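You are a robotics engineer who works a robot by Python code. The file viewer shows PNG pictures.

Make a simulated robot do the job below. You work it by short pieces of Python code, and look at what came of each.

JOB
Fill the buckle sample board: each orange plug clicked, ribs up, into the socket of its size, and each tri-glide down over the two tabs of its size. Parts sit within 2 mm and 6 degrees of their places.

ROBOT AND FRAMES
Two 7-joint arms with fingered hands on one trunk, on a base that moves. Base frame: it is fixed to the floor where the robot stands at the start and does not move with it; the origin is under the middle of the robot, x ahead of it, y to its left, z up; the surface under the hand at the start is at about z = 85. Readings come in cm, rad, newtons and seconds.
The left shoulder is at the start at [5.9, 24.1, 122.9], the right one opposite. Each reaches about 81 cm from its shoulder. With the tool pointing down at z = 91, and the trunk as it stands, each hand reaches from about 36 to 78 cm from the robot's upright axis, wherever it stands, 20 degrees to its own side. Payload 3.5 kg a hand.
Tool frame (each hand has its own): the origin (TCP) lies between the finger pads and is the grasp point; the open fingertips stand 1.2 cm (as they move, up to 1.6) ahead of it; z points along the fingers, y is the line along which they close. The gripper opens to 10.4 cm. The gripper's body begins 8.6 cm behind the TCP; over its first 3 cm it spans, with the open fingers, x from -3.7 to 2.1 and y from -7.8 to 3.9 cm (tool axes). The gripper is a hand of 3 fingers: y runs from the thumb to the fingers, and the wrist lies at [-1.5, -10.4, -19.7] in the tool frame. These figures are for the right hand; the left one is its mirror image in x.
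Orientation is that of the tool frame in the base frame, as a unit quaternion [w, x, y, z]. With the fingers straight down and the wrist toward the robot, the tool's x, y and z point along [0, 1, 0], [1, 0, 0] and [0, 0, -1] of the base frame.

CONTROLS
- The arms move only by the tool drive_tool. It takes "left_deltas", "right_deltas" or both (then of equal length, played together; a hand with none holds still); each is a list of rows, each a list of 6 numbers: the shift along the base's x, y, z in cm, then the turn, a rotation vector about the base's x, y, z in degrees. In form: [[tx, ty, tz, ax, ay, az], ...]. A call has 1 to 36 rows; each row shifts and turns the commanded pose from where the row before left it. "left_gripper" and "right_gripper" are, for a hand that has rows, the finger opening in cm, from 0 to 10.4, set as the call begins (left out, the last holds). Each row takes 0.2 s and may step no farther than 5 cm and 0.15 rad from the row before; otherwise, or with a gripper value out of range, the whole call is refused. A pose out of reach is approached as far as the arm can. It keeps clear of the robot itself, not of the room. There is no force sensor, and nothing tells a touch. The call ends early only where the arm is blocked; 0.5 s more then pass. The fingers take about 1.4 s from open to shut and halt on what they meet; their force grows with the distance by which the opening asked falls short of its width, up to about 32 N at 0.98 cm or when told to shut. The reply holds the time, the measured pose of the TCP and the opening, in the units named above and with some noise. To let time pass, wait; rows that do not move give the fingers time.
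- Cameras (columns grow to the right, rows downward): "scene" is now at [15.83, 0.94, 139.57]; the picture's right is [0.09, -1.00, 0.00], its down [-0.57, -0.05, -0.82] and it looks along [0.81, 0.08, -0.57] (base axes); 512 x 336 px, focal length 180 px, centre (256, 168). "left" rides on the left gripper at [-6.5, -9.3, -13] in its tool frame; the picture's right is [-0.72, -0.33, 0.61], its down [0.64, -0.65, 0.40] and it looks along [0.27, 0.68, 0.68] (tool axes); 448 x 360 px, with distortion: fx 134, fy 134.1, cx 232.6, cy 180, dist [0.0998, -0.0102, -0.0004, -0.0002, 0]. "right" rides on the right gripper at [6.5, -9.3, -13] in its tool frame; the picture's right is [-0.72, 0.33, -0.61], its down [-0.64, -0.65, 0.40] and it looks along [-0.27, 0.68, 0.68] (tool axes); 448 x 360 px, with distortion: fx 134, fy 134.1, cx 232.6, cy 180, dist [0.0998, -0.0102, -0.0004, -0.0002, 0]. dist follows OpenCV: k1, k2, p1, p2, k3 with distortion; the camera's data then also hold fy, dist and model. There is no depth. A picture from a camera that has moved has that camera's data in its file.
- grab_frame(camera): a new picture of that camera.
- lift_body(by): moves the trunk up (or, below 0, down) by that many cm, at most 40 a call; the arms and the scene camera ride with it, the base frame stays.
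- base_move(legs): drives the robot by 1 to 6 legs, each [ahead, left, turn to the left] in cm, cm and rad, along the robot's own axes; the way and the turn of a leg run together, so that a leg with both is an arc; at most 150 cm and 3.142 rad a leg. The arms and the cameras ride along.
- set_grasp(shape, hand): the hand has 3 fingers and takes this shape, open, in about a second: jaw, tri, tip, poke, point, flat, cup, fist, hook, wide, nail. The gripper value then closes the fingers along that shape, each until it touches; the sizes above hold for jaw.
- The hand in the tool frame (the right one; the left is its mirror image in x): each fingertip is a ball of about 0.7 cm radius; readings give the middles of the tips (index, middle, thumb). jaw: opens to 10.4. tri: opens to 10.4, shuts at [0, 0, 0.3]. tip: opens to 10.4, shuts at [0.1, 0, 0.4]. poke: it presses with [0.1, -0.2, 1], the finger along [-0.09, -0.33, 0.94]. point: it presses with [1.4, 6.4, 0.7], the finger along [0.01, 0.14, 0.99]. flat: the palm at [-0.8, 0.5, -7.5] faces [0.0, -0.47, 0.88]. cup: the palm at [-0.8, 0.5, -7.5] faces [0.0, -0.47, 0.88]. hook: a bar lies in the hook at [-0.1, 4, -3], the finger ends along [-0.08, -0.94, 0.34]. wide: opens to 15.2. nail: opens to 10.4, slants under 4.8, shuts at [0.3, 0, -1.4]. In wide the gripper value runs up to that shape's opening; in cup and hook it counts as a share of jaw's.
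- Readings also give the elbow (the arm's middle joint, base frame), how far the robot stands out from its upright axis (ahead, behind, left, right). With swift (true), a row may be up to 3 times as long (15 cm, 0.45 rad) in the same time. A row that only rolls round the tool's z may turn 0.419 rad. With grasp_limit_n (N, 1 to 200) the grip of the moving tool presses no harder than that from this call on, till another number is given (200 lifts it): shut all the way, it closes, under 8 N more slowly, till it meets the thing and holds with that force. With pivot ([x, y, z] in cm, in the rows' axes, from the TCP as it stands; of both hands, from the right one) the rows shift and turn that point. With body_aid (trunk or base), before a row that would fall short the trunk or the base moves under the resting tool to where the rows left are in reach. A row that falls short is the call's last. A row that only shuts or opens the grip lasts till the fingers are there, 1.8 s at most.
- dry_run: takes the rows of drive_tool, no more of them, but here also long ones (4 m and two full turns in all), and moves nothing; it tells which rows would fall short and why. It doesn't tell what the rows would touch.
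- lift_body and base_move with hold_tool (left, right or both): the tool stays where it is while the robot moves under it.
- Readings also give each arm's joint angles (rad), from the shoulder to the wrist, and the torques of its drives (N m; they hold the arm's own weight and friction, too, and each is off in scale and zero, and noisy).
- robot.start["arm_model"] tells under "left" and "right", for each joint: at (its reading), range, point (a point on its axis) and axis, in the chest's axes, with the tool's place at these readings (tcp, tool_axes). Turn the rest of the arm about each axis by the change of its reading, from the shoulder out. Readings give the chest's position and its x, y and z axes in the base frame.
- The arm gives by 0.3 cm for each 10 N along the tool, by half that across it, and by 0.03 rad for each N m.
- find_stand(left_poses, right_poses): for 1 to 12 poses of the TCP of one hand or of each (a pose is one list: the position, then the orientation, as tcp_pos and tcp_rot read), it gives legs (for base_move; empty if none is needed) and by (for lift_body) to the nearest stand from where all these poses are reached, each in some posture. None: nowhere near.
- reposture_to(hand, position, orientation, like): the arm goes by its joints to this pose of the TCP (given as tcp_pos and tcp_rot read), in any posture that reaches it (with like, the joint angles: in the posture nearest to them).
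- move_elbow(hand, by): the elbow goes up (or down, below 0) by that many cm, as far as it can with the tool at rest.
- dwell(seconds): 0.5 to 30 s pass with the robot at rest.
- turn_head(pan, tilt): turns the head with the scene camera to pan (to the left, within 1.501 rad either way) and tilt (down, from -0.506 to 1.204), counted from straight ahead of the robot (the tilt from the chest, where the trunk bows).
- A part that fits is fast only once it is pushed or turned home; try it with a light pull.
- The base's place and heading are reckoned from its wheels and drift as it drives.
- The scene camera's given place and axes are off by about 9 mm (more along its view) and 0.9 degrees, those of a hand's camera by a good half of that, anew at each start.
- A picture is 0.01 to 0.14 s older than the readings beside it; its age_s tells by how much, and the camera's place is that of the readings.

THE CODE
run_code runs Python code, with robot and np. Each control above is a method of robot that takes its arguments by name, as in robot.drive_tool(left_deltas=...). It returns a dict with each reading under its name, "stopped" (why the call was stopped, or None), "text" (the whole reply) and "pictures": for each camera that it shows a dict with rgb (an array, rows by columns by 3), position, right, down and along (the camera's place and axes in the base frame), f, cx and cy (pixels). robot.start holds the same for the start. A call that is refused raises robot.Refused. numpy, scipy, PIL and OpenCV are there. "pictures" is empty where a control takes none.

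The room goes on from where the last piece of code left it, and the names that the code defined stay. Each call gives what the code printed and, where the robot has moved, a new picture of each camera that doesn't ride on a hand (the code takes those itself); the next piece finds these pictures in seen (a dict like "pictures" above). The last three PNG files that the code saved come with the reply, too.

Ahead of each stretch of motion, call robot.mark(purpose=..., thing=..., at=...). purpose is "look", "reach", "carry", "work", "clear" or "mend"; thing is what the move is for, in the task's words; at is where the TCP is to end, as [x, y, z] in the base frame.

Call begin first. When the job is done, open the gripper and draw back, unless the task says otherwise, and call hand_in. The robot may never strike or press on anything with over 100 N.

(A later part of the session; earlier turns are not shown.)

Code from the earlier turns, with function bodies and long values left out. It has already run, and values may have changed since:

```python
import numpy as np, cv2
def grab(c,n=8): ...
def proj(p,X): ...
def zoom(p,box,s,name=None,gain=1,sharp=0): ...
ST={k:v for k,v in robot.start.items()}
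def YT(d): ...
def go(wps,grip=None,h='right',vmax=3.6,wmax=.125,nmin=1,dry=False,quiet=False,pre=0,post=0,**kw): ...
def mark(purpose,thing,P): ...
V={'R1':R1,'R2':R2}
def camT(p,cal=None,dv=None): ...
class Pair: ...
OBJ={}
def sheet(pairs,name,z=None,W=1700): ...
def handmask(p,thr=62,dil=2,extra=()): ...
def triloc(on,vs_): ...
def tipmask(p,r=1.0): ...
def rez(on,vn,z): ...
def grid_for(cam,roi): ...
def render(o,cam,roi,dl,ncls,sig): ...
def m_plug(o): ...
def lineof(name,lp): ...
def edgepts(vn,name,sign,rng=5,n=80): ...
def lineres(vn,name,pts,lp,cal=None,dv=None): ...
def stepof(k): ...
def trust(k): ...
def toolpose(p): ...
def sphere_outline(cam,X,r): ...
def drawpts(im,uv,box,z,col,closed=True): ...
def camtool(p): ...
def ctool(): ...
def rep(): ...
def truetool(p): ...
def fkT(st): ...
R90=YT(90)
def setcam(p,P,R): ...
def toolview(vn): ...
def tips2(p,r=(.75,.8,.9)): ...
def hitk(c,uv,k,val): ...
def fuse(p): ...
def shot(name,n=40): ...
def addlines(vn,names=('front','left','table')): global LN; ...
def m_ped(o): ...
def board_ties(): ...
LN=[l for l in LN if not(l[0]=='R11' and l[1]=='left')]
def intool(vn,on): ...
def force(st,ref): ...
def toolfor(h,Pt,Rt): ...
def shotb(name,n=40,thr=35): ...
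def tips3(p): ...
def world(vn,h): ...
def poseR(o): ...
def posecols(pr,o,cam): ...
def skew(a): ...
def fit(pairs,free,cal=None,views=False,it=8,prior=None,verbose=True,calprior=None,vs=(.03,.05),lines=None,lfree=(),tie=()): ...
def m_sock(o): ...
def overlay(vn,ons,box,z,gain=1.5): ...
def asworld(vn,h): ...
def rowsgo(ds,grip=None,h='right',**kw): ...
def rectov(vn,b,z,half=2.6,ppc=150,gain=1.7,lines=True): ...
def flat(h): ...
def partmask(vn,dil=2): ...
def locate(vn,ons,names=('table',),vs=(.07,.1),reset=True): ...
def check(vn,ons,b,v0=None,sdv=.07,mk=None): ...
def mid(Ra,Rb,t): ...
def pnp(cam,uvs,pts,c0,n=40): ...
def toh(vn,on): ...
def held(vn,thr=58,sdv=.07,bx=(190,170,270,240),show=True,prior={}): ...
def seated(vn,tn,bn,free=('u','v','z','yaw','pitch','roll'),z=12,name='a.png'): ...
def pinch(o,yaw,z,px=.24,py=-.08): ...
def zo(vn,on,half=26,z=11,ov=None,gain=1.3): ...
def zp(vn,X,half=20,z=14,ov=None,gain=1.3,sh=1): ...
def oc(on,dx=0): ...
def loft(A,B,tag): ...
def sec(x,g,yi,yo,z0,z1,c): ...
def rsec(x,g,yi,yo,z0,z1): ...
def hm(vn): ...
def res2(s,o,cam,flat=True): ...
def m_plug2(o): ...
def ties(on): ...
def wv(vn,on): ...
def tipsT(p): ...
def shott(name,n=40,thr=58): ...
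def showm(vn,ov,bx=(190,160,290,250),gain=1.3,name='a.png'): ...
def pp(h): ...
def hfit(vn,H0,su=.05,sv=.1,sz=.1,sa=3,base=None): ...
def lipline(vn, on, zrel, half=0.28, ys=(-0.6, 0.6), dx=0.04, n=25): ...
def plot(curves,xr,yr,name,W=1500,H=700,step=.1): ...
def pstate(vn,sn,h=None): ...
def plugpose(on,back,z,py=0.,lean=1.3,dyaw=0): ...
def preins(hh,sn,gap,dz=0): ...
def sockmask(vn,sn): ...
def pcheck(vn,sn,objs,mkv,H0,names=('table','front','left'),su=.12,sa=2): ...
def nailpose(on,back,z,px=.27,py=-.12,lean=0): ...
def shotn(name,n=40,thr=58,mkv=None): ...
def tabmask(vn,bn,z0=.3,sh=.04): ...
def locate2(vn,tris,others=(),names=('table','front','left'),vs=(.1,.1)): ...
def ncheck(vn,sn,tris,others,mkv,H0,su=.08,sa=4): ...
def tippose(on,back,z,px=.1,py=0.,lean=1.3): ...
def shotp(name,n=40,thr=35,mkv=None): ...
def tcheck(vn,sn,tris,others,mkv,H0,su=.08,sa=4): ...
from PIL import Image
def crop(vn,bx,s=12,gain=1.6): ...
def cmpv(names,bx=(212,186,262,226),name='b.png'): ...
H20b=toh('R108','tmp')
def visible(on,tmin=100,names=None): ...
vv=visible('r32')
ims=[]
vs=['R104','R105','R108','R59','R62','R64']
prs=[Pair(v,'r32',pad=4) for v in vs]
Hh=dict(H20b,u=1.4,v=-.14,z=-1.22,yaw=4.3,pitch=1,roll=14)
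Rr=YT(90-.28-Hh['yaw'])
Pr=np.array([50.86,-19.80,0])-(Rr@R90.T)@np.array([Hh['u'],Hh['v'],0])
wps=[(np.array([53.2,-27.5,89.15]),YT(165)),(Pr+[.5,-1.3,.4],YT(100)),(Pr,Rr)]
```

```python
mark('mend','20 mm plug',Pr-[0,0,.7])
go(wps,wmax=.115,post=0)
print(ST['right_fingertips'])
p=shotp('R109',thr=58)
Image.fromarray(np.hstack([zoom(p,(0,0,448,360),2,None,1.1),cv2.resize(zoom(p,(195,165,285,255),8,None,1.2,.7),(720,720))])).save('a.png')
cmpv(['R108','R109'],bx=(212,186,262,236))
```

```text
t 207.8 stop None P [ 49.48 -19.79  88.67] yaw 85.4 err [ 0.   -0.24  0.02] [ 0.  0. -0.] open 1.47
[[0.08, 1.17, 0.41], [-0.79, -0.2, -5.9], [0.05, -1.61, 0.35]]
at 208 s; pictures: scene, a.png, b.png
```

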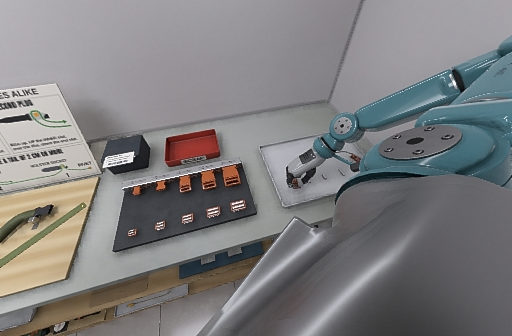

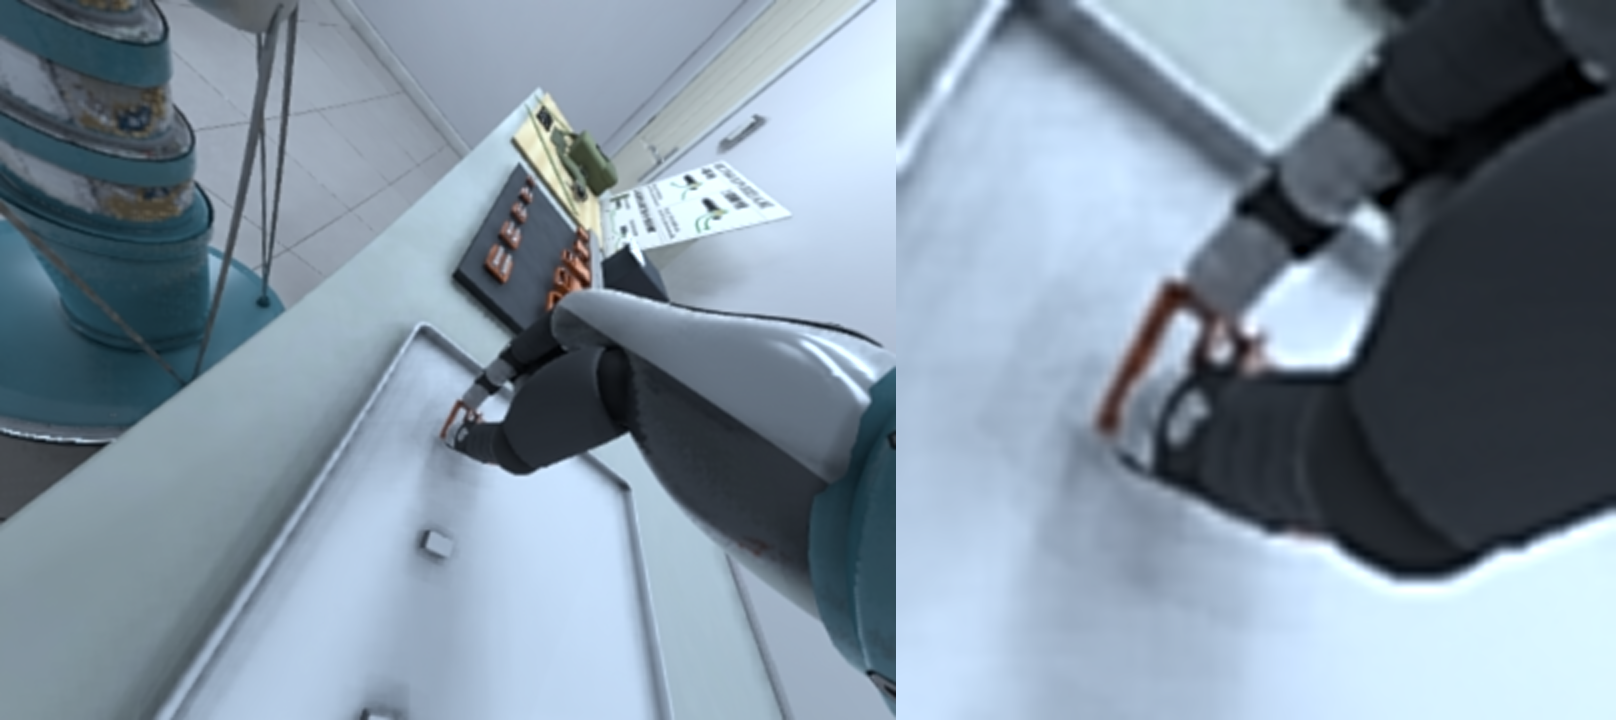

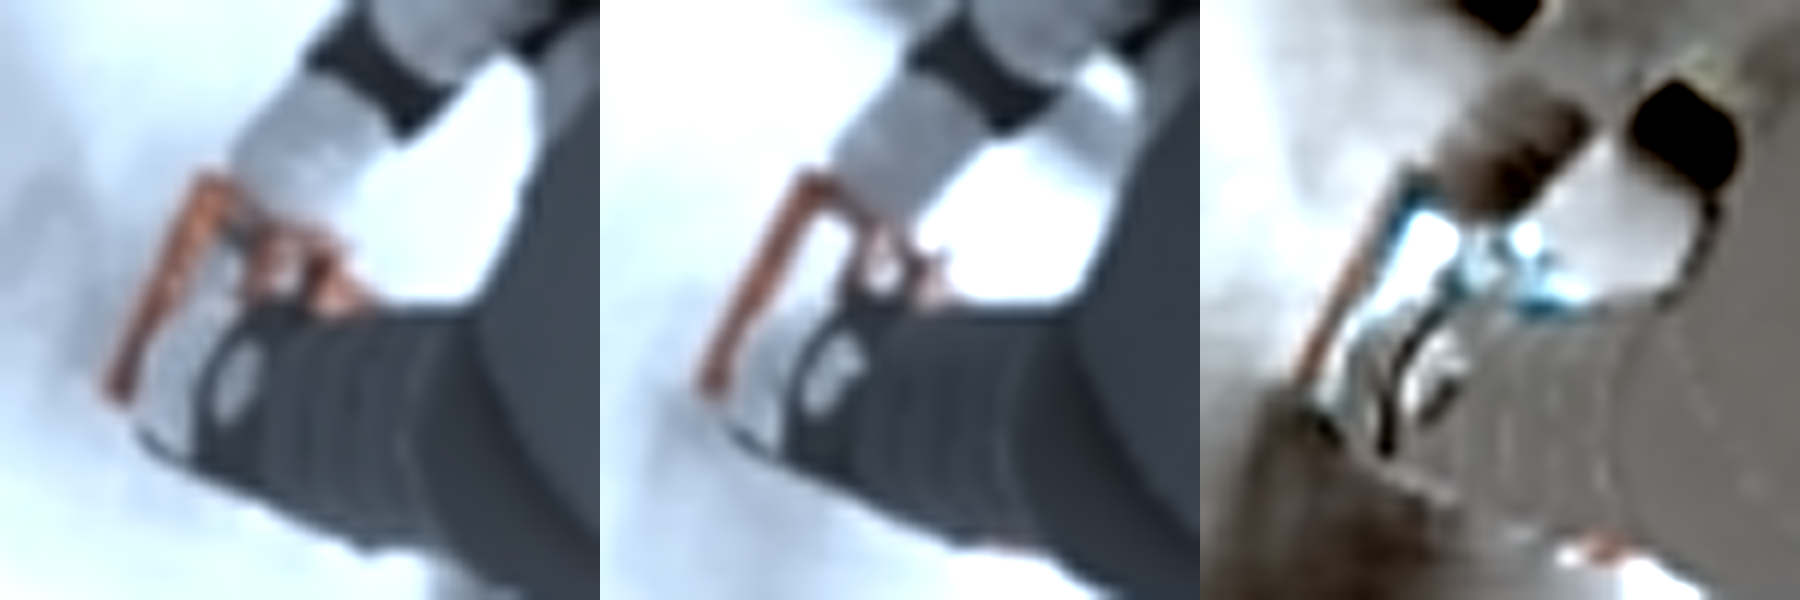

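```python
vv=visible('r15',tmin=60);print(vv)
ps=grab('scene',30);V['S109']=ps;ps['dv']=V['S108']['dv'].copy()
uv=proj(camT(ps),np.array([50.8,-19.8,87]));x,y=int(uv[0]),int(uv[1])
bx=(x-18,y-18,x+18,y+18)
a=zoom(ps,bx,20,None,1.2,1);b=zoom(V['S108'],bx,20,None,1.2,1)
Image.fromarray(np.hstack([a,b])).save('b.png')
ims=[]
for x in vv[:6]:
    o=OBJ['r15'];X=[o['u'],o['v'],o['z']-.3]
    a=zp(x[1],X,half=18,z=9,gain=1.0,sh=.8);b=zp(x[1],X,half=18,z=9,ov=[('r15',(255,0,0))],gain=1.0)
    im=np.ascontiguousarray(np.vstack([cv2.resize(a,(324,324)),cv2.resize(b,(324,324))]));cv2.putText(im,x[1],(3,14),0,.5,(255,0,0),1);ims.append(im)
Image.fromarray(np.hstack(ims)).save('a.png')
```

```text
[(13.7, 'R45', array([142., 122.])), (11.7, 'R109', array([220., 271.])), (11.1, 'R62', array([177., 208.])), (11.0, 'R61', array([176., 208.])), (11.0, 'R64', array([168., 214.])), (10.9, 'R60', array([177., 207.])), (10.9, 'R63', array([177., 206.])), (10.8, 'R59', array([171., 211.])), (8.0, 'R84', array([235., 253.])), (7.9, 'R83', array([229., 244.])), (7.7, 'R82', array([219., 232.])), (6.0, 'R31', array([301., 254.])), (6.0, 'R32', array([301., 253.])), (5.8, 'R29', array([293., 253.])), (5.8, 'R30', array([293., 252.])), (5.8, 'R34', array([298., 254.])), (5.8, 'R35', array([298., 255.])), (5.7, 'R33', array([290., 254.])), (3.5, 'R47', array([385., 312.])), (3.5, 'R48', array([385., 312.])), (3.4, 'R46', array([378., 310.])), (3.0, 'R36', array([261., 149.])), (3.0, 'R37', array([260., 149.]))]
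at 208 s; pictures: b.png, a.png
```

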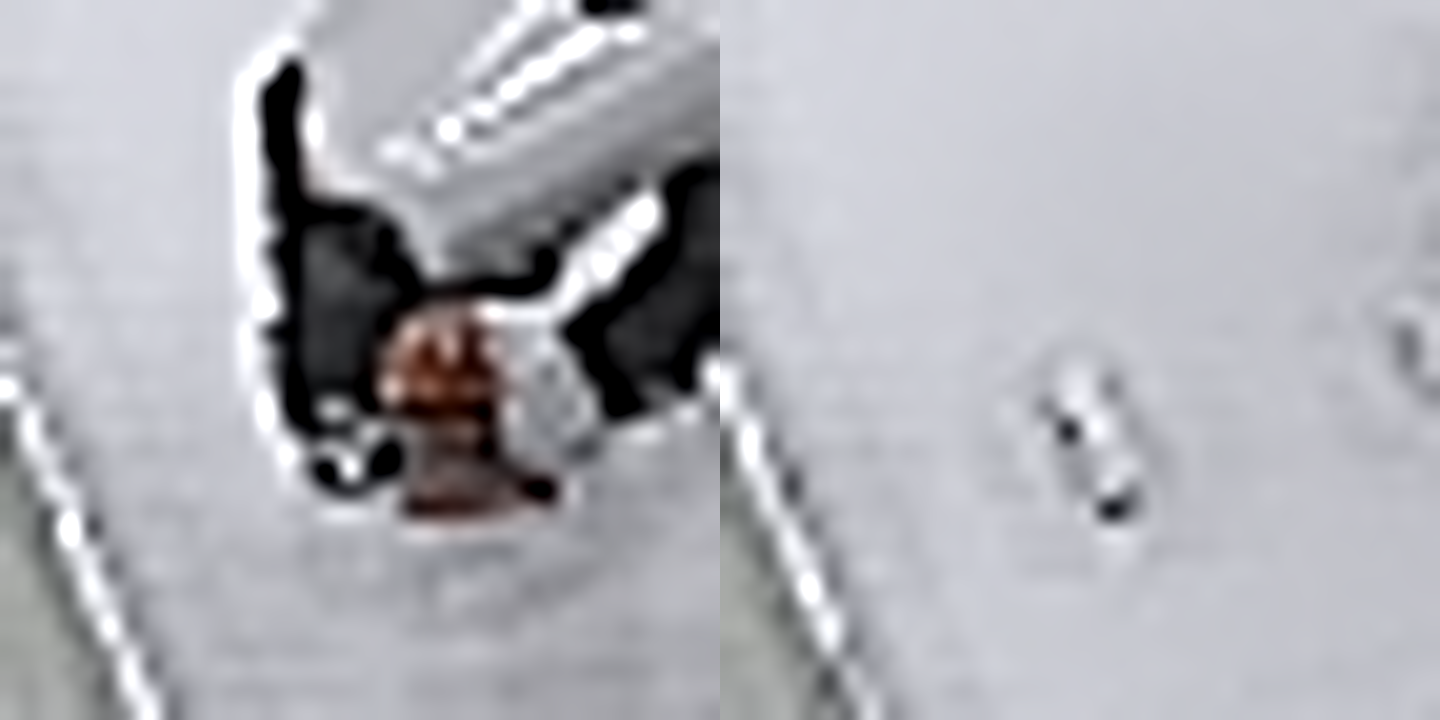

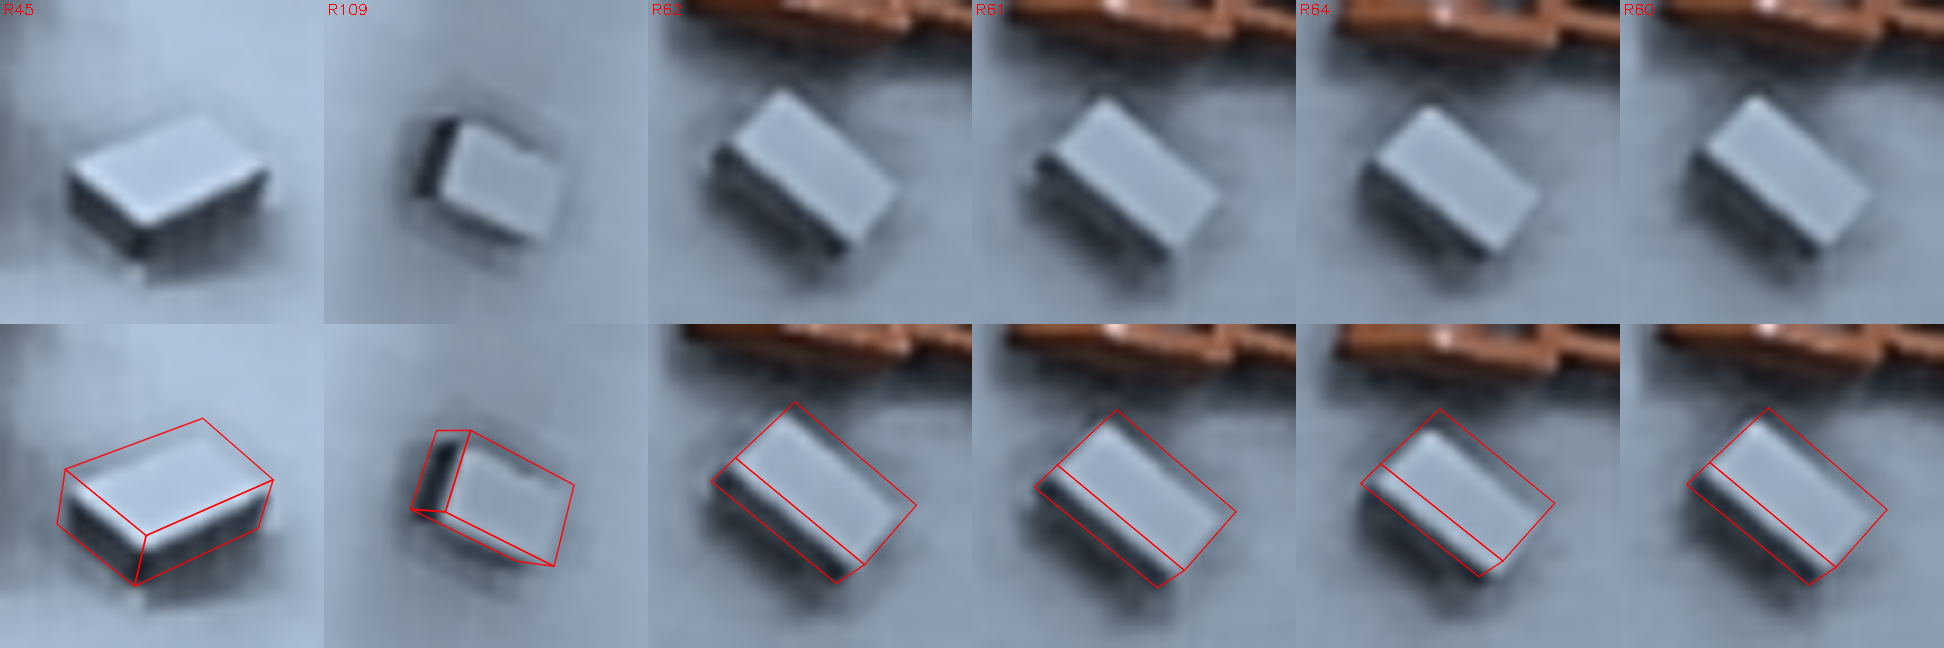

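```python
OBJ['r15'].update(z=86.15,h=.67,v=-26.03,W=1.5)
prs=[Pair(v,'r15',pad=4) for v in ['R45','R62','R64','R59','R84','R83','R82']]+[Pair(v,'r32',pad=4) for v in ['R104','R105','R108','R59','R64']]
fit(prs,{'r15':['u','v','z','h','W','L'],'r32':['u','v','z','h','W','L']},it=12,views=True,vs=(.04,.06),prior={('r32','L'):(.8,.05),('r15','L'):(.8,.05)},tie=[({('r32','z'):1,('r32','h'):-1},85.48,.02),({('r15','z'):1,('r15','h'):-1},85.48,.02),({('r15','z'):1,('r32','z'):-1},0,.05)])
import io,contextlib
V['R109']['dv']=np.zeros(6)
with contextlib.redirect_stdout(io.StringIO()): addlines('R109',('table','front'))
prs=[Pair('R109','r15',pad=4,w=1.5),Pair('R109','t38s',w=.8),Pair('R109','t32s',w=.8)]
fit(prs,{},views=['R109'],vs=(.1,.1),it=7,lines=[l for l in LN if l[0]=='R109'])
P,R=truetool(V['R109']);print('tool',np.round(P,2),np.round(P-V['R109']['cmd'][0],2))
V['S108']['dv']=np.zeros(6)
ps_=[Pair('S108','r32',pad=3,w=3),Pair('S108','r15',pad=3,w=3)]
fit(ps_,{},views=['S108'],vs=(.5,.3),it=10)
V['S109']['dv']=V['S108']['dv'].copy()
sheet(prs[:1]+ps_,'b.png',z=12)
OBJ['tmp']=asworld('R109',Hh)
print({k:round(OBJ['tmp'][k],2) for k in ['u','v','z','yaw','pitch','roll']})
a=overlay('S109',[('tmp',(0,255,0)),('r32',(255,0,0))],bx,20,1.2);b=overlay('R109',[('tmp',(0,255,0)),('r32',(255,0,0))],(205,185,265,245),12,1.2)
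Image.fromarray(np.hstack([a,b])).save('a.png')
```

```text
r15 u=51.59(0.02) v=-26.24(0.02) z=86.38(0.03) h=0.92(0.03) W=1.67(0.02) L=0.80(0.01)
r32 u=51.67(0.03) v=-19.95(0.03) z=86.34(0.03) h=0.86(0.02) W=2.52(0.03) L=0.79(0.02)
R45 [-0.03 -0.03 -0.03  0.02 -0.03  0.  ]; R62 [-0.03  0.02 -0.02 -0.01 -0.02  0.  ]; R64 [-0.02  0.01 -0.   -0.01 -0.01  0.01]; R59 [-0.01  0.04 -0.01 -0.03 -0.01 -0.  ]; R84 [ 0.05  0.03 -0.01 -0.02  0.03 -0.01]; R83 [ 0.03  0.01 -0.   -0.01  0.02 -0.01]; R82 [-0. -0. -0.  0. -0.  0.]; R104 [ 0.01 -0.01 -0.    0.    0.01 -0.01]; R105 [ 0.03 -0.02 -0.    0.01  0.03 -0.02]; R108 [ 0.03 -0.01 -0.    0.    0.02 -0.02]; cost 356.2 rms 
lines [0.11, 0.16]
R109 [ 0.09 -0.04 -0.3  -0.04 -0.02  0.05]; cost 72.6 rms [('R109', 'r15', 5.3), ('R109', 't38s', 4.1), ('R109', 't32s', 3.3)]
tool [ 49.45 -19.94  88.88] [-0.03 -0.39  0.23]
S108 [ 0.11 -0.26 -0.06  0.1   0.05 -0.02]; cost 41.2 rms [('S108', 'r32', 3.9), ('S108', 'r15', 3.4)]
{'u': np.float64(50.83), 'v': np.float64(-20.19), 'z': np.float64(87.66), 'yaw': np.float64(-0.34), 'pitch': np.float64(0.93), 'roll': np.float64(13.96)}
at 208 s; pictures: b.png, a.png
```

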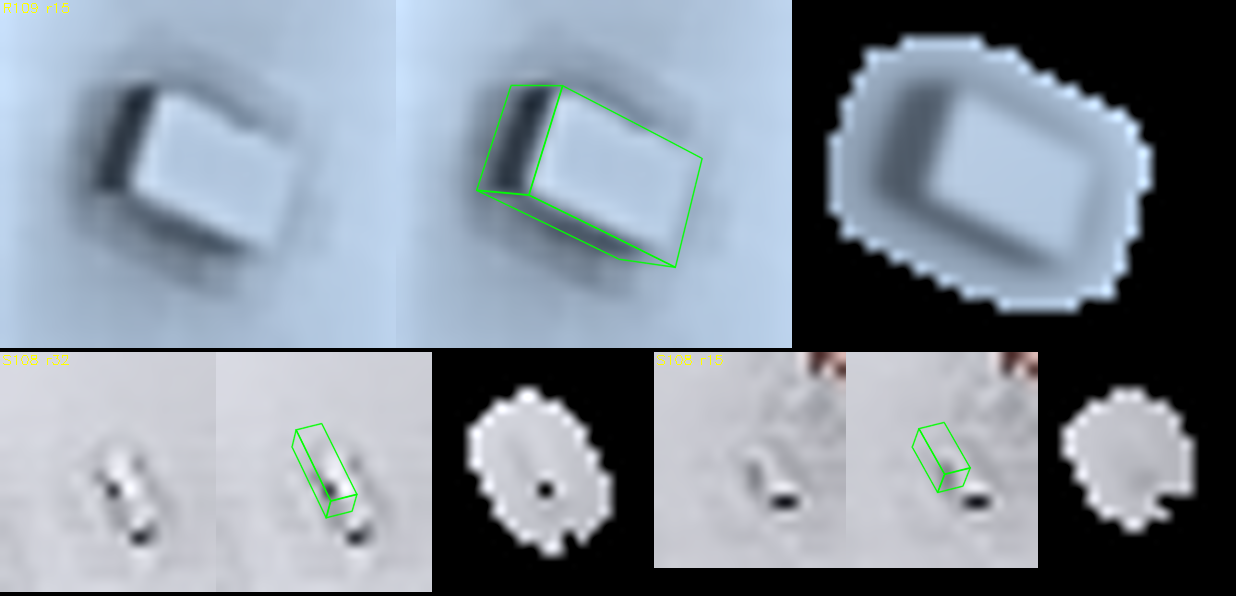

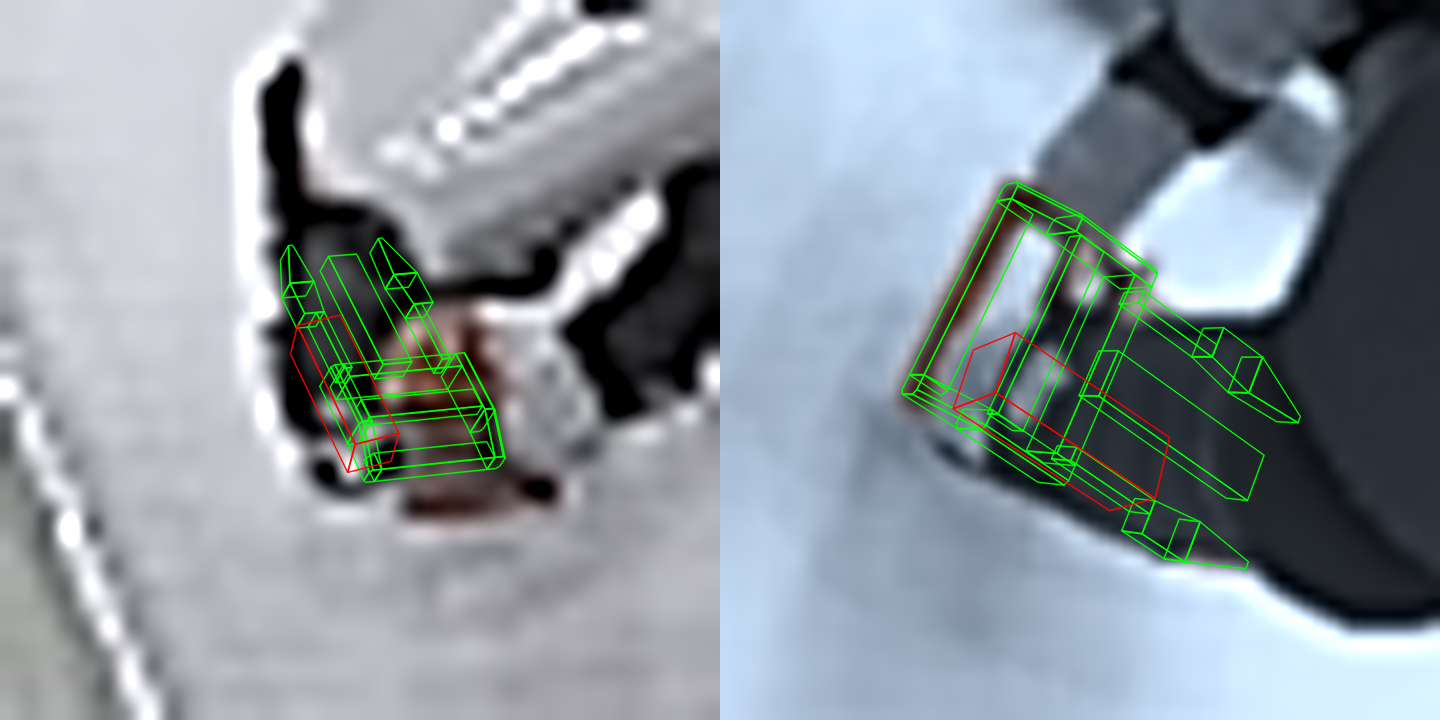

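```python
rowsgo([[0.03,.3,-.1],[0.02,.06,-.35],[0,0,-.3]])
print(force(ST,V['R109']['st']),ST['right_fingertips'])
p=shotp('R110',thr=58,mkv='R109')
def loctray(vn,items=(('r15',1.5),('t38s',.8),('t32s',.8)),names=('table','front'),vs=(.1,.1)):
    V[vn]['dv']=np.zeros(6)
    with contextlib.redirect_stdout(io.StringIO()): addlines(vn,names)
    prs=[Pair(vn,on,w=w,**(dict(pad=4) if on[0]=='r' else {})) for on,w in items]
    fit(prs,{},views=[vn],vs=vs,it=7,lines=[l for l in LN if l[0]==vn])
    P,R=truetool(V[vn]);print('tool',np.round(P,2),np.round(P-V[vn]['cmd'][0],2));return prs
loctray('R110')
OBJ['tmp']=asworld('R110',Hh)
print({k:round(float(OBJ['tmp'][k]),2) for k in ['u','v','z','yaw','pitch','roll']})
ps=grab('scene',30);V['S110']=ps;ps['dv']=V['S108']['dv'].copy()
a=zoom(ps,bx,20,None,1.2,1);b=overlay('R110',[('tmp',(0,255,0)),('r32',(255,0,0))],(205,185,265,245),12,1.2)
Image.fromarray(np.hstack([a,b])).save('a.png')
cmpv(['R109','R110'],bx=(212,186,262,236))
```

```text
t 208.7 stop None P [ 49.33 -19.2   87.7 ] yaw 85.6 err [-0.2  -0.01 -0.2 ] [ 0.1 -0.1  0.2] open 1.47
[ 0.3  0.8 -0.8] [[0.08, 1.17, 0.41], [-0.79, -0.2, -5.9], [0.05, -1.61, 0.35]]
lines [0.2, 0.19]
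R110 [ 0.16  0.04 -0.29 -0.02  0.    0.02]; cost 99.3 rms [('R110', 'r15', 5.7), ('R110', 't38s', 3.9), ('R110', 't32s', 3.6)]
tool [ 49.5  -19.51  88.09] [-0.02 -0.32  0.19]
{'u': 50.89, 'v': -19.76, 'z': 86.87, 'yaw': -0.2, 'pitch': 0.87, 'roll': 14.08}
at 209 s; pictures: scene, a.png, b.png
```

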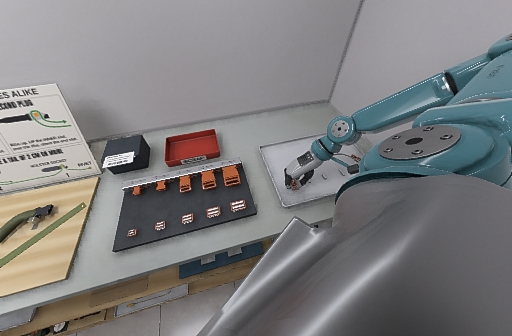

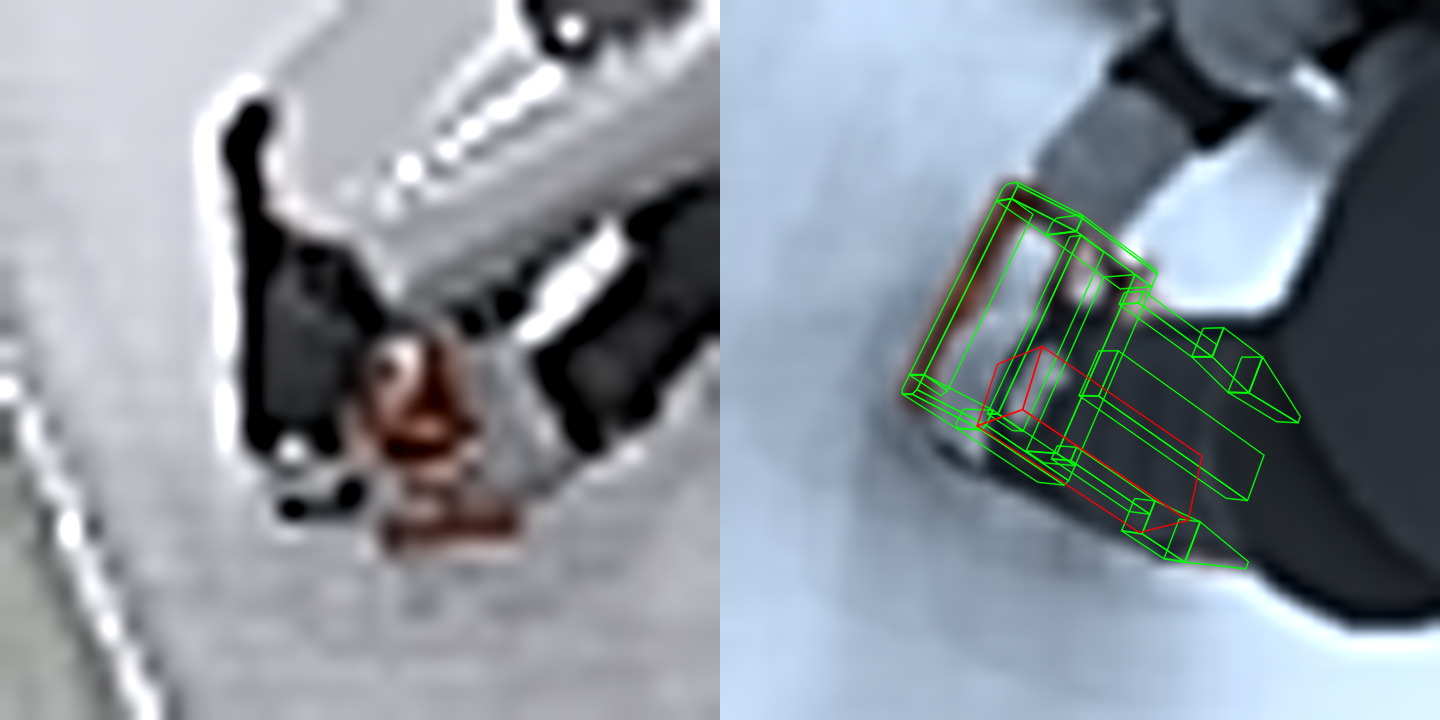

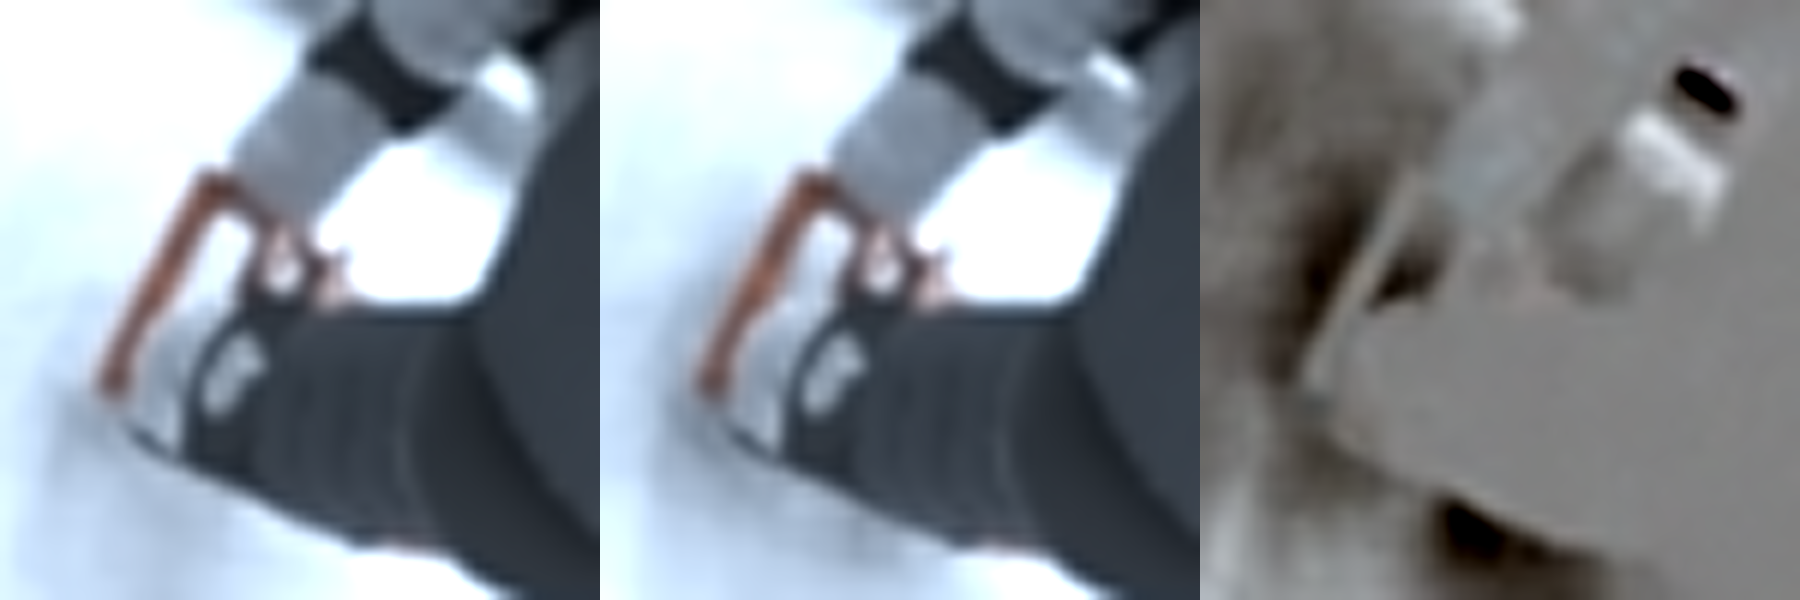

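```python
OBJ['r15'].update(z=86.2,h=.72,v=-26.07,u=51.56,W=1.62);OBJ['r32'].update(z=86.2,h=.72,v=-19.75,u=51.64)
rowsgo([[0,-.17,-.08]])
print(force(ST,V['R109']['st']),ST['right_fingertips'])
rowsgo([[0,0,0]],grip=2.95)
print(ST['right_fingertips'])
p=shotp('R111',thr=58)
loctray('R111')
OBJ['tmp']=dict(OBJ['p20_0'],u=50.89,v=-19.75,z=86.51,yaw=0,pitch=2.8,roll=0)
ps=grab('scene',30);V['S111']=ps;ps['dv']=V['S108']['dv'].copy()
a=zoom(ps,bx,20,None,1.2,1);b=overlay('R111',[('tmp',(0,255,0)),('r32',(255,0,0))],(205,185,265,245),12,1.2)
Image.fromarray(np.hstack([a,b])).save('a.png')
cmpv(['R110','R111'],bx=(212,186,262,236))
```

```text
t 209.2 stop None P [ 49.24 -19.51  87.55] yaw 85.6 err [-0.28 -0.15 -0.27] [ 0.1 -0.1  0.2] open 1.47
[ 0.3  1.8 -2.7] [[0.08, 1.17, 0.41], [-0.79, -0.2, -5.9], [0.05, -1.61, 0.35]]
t 210.7 stop None P [ 49.25 -19.52  87.55] yaw 85.6 err [-0.27 -0.16 -0.27] [ 0.1 -0.1  0.2] open 3.02
[[0.02, 2.21, 0.45], [-0.84, -0.29, -5.03], [-0.02, -2.15, 0.3]]
lines [0.21, 0.28]
R111 [ 0.2  -0.03 -0.21  0.03  0.06  0.08]; cost 86.2 rms [('R111', 'r15', 4.9), ('R111', 't38s', 3.4), ('R111', 't32s', 3.5)]
tool [ 49.42 -19.55  87.9 ] [-0.11 -0.19  0.08]
at 211 s; pictures: scene, a.png, b.png
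```

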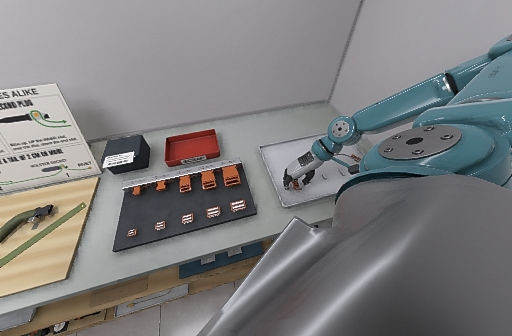

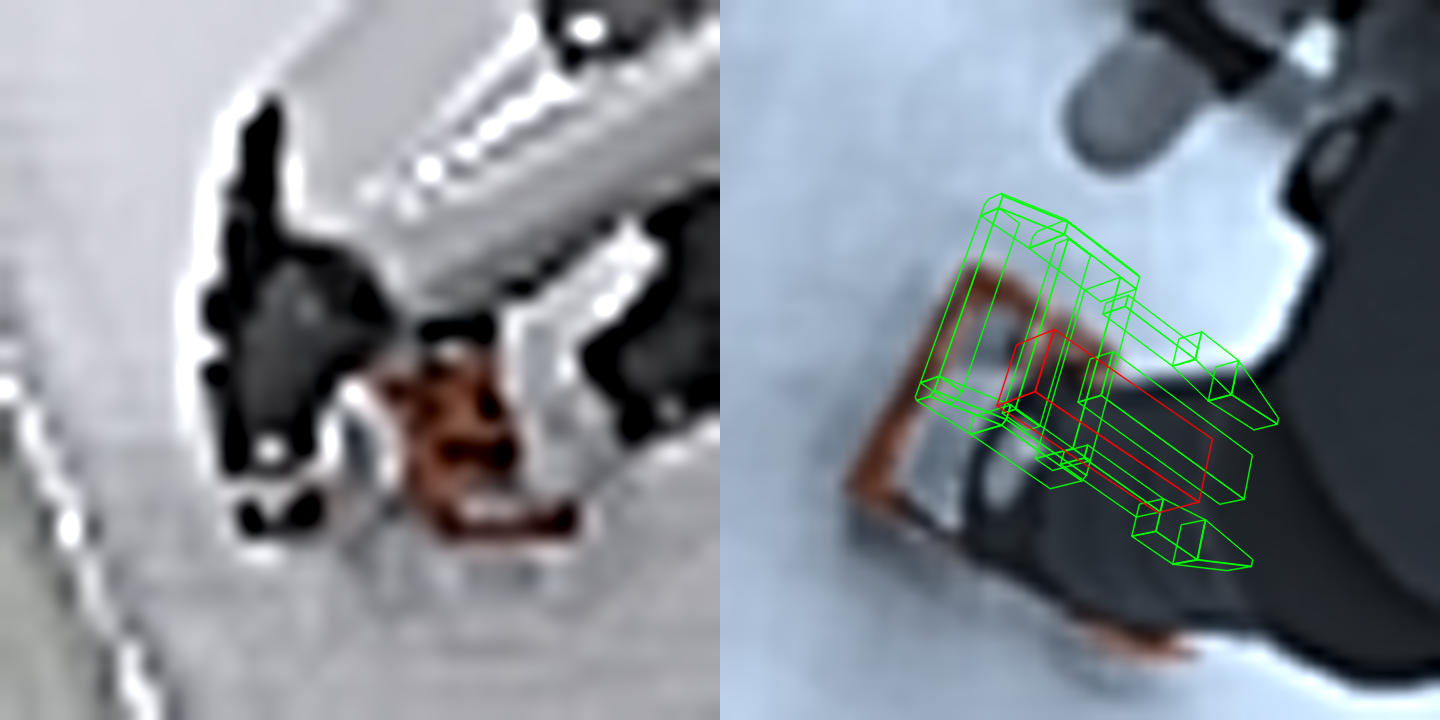

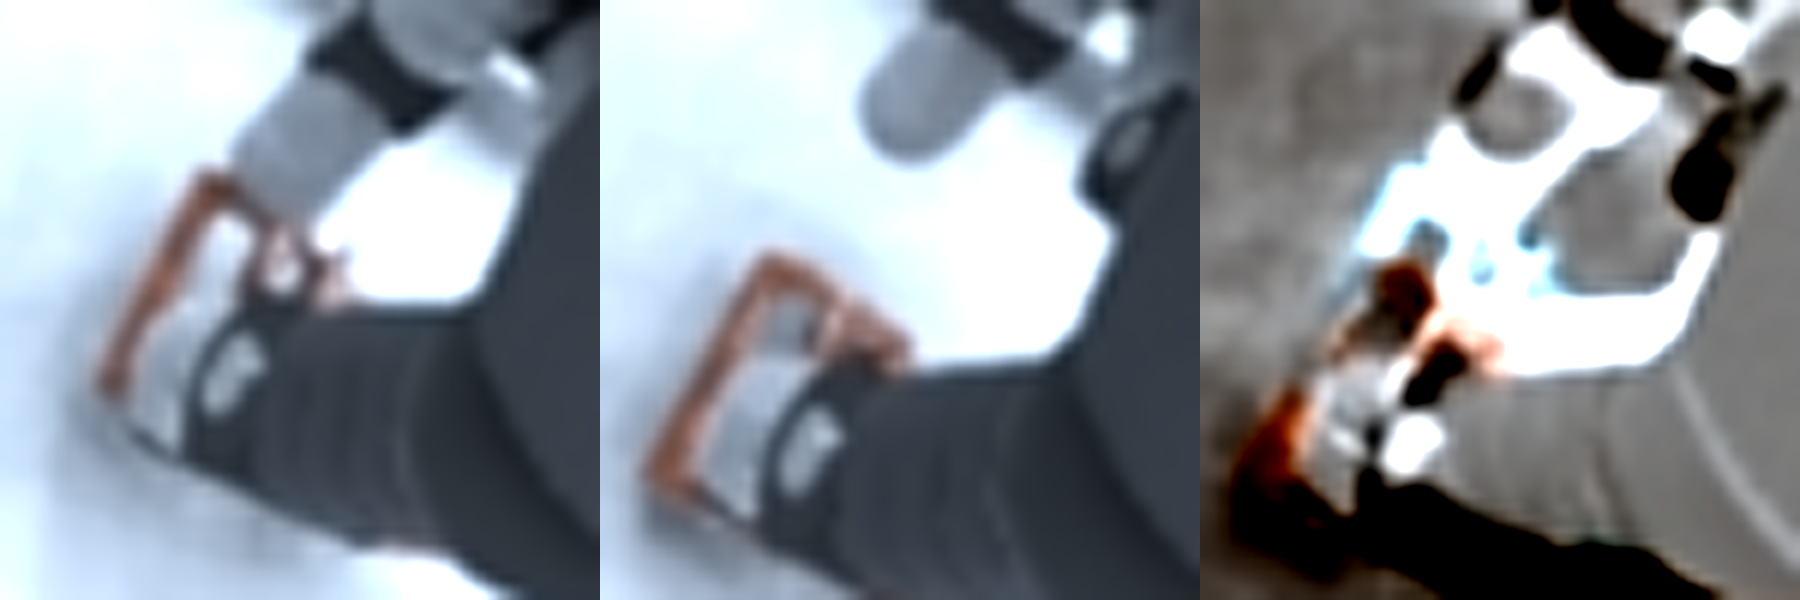

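```python
p=V['R111'];im=p['img'];orange=(im[...,0]-im[...,2])>5
p['mask']=p['mask']&~cv2.dilate(orange.astype(np.uint8),np.ones((2,2),np.uint8)).astype(bool)
res=[]
for roll,z in [(0,86.4),(15,86.3),(25,86.2),(35,86.3)]:
    OBJ['tmp']=dict(OBJ['p20_0'],u=50.85,v=-20.6,z=z,yaw=0,pitch=2,roll=roll);o=dict(OBJ['tmp'])
    pri={('tmp',k):(o[k],s) for k,s in zip(['u','v','z','yaw','pitch','roll'],[.3,.3,.2,10,8,10])}
    prs=[Pair('R111','tmp',w=2.5)]
    c=fit(prs,{'tmp':['u','v','z','yaw','pitch','roll']},it=14,prior=pri);res.append((c,dict(OBJ['tmp'])))
res.sort(key=lambda x:x[0]);OBJ['tmp']=res[0][1];sheet([Pair('R111','tmp',w=2.5)],'b.png',z=14)
# scene offset from the rest
def sov(vn,ov,bx,z,off):
    base=zoom(V[vn],bx,z,None,1.2,1);b2=(bx[0]-off[0],bx[1]-off[1],bx[2]-off[0],bx[3]-off[1])
    A=overlay(vn,ov,b2,z,1.2).astype(int);m=((A[...,1]==255)&(A[...,0]==0))|((A[...,0]==255)&(A[...,1]==0));o=base.copy();o[m]=A[m];return np.hstack([base,o])
Image.fromarray(np.vstack([sov('S111',[('tmp',(0,255,0)),('r32',(255,0,0))],bx,16,(2,2)),sov('S108',[('r32',(255,0,0))],bx,16,(2,2))])).save('a.png')
```

```text
tmp u=50.67(0.06) v=-20.85(0.06) z=86.42(0.10) yaw=-0.53(0.84) pitch=3.29(1.55) roll=18.21(1.87)
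cost 110.0 rms [('R111', 'tmp', 3.5)]
tmp u=50.70(0.06) v=-20.82(0.05) z=86.37(0.09) yaw=-0.69(0.89) pitch=2.76(1.66) roll=18.70(1.75)
cost 108.5 rms [('R111', 'tmp', 3.5)]
tmp u=50.72(0.06) v=-20.80(0.06) z=86.34(0.10) yaw=-0.78(0.99) pitch=2.36(1.84) roll=18.92(2.00)
cost 109.0 rms [('R111', 'tmp', 3.5)]
tmp u=50.70(0.06) v=-20.82(0.06) z=86.36(0.10) yaw=-0.45(0.98) pitch=3.03(1.80) roll=19.09(1.96)
cost 109.4 rms [('R111', 'tmp', 3.5)]
at 211 s; pictures: b.png, a.png
```

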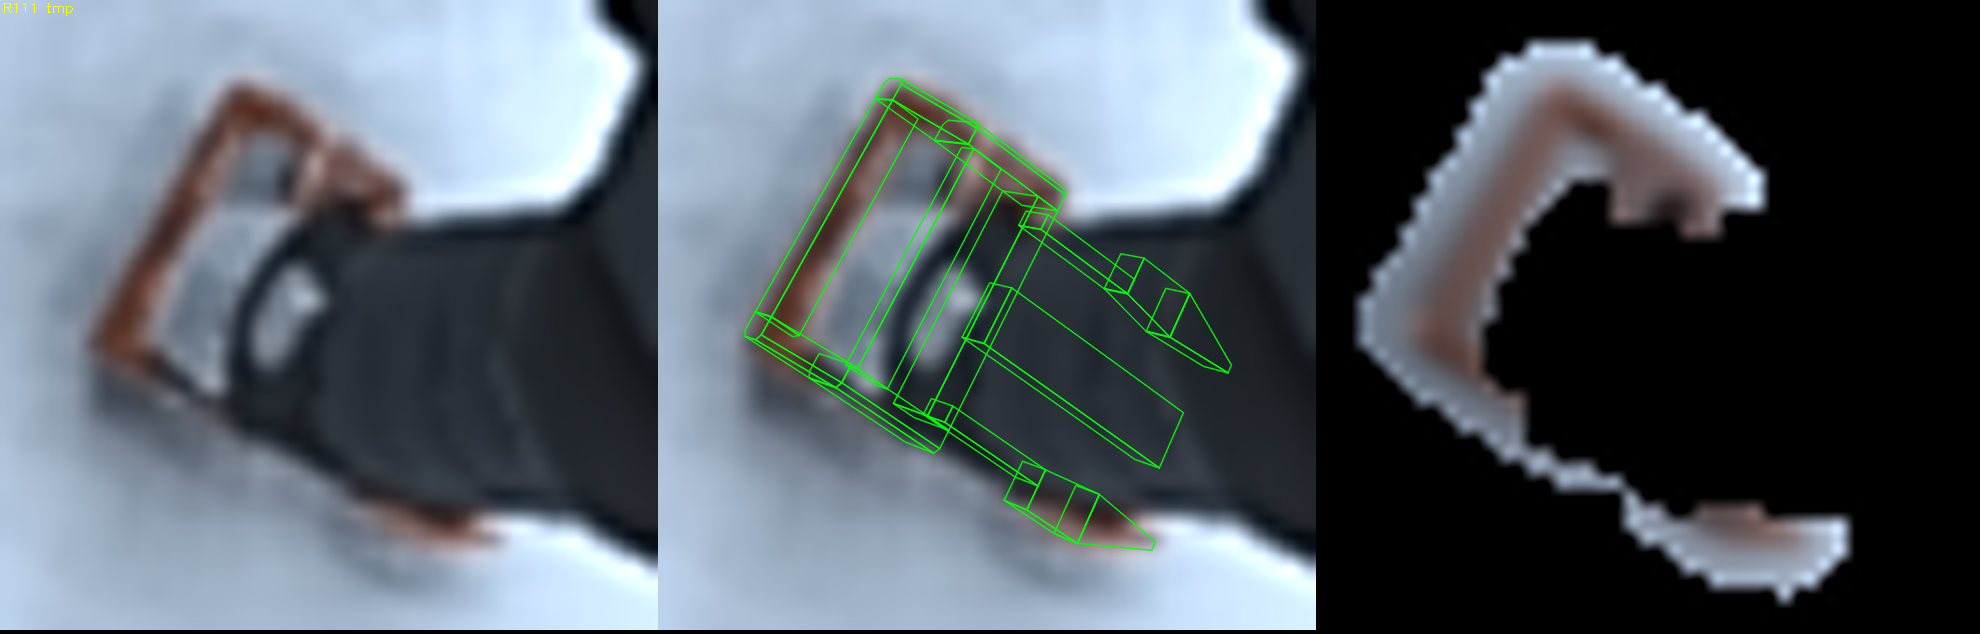

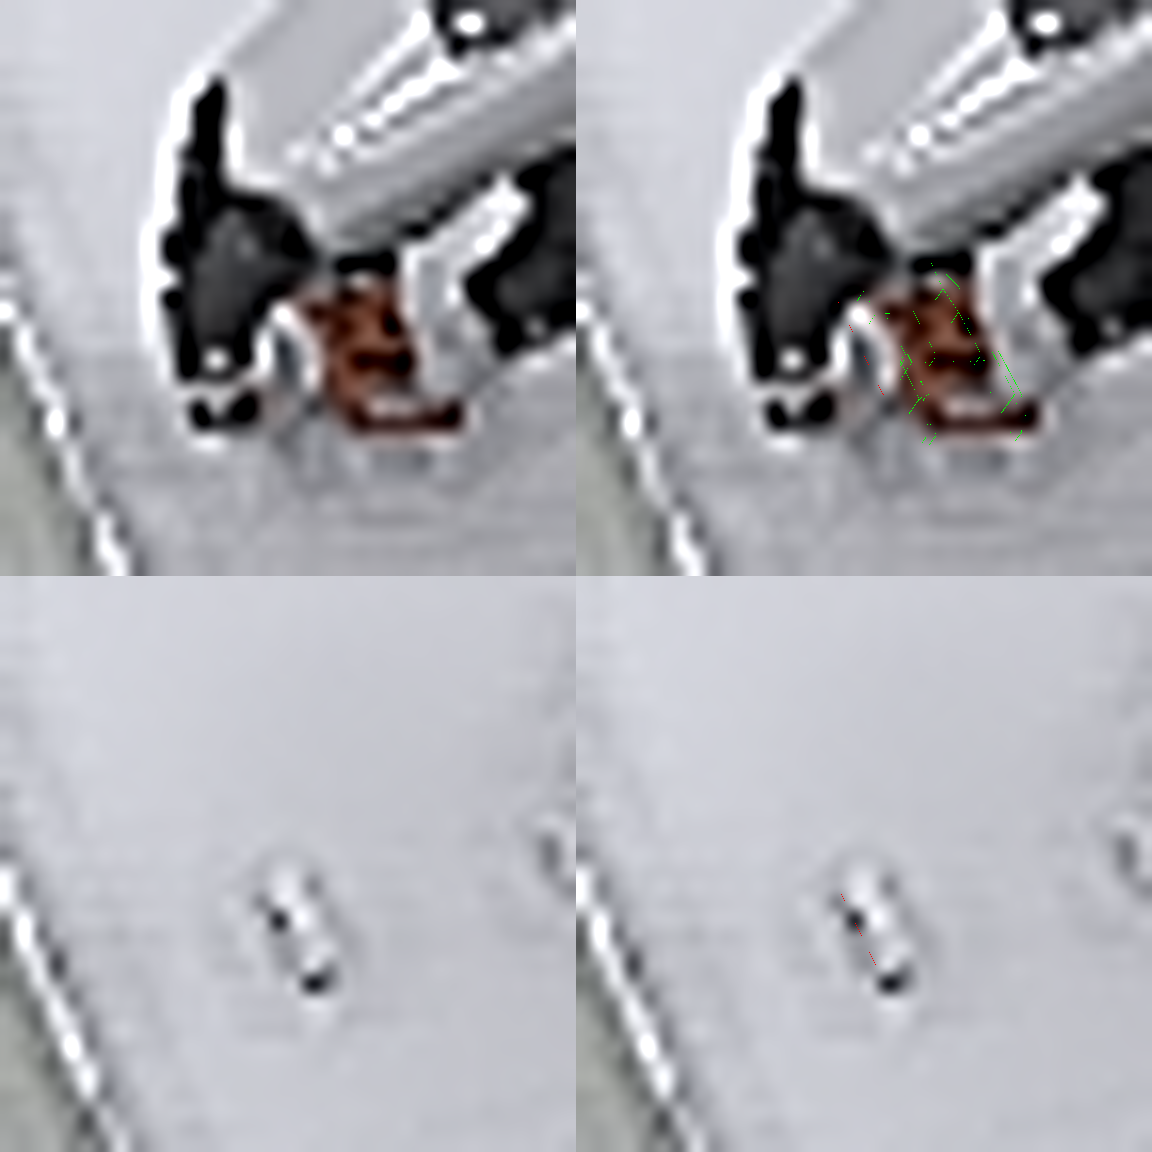

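```python
ims=[np.ascontiguousarray(zoom(V[n],(190,160,290,270),5,None,1.5,.6)) for n in ['R86','R88','R90']]
Image.fromarray(np.hstack(ims)).save('a.png')
for n in ['R88h','R89h']: print(n, V[n]['mask'].sum())
print([k for k in V if k[0]=='S'])
```

```text
R88h 10066
R89h 11838
['S108', 'S109', 'S110', 'S111']
at 211 s; pictures: a.png
```

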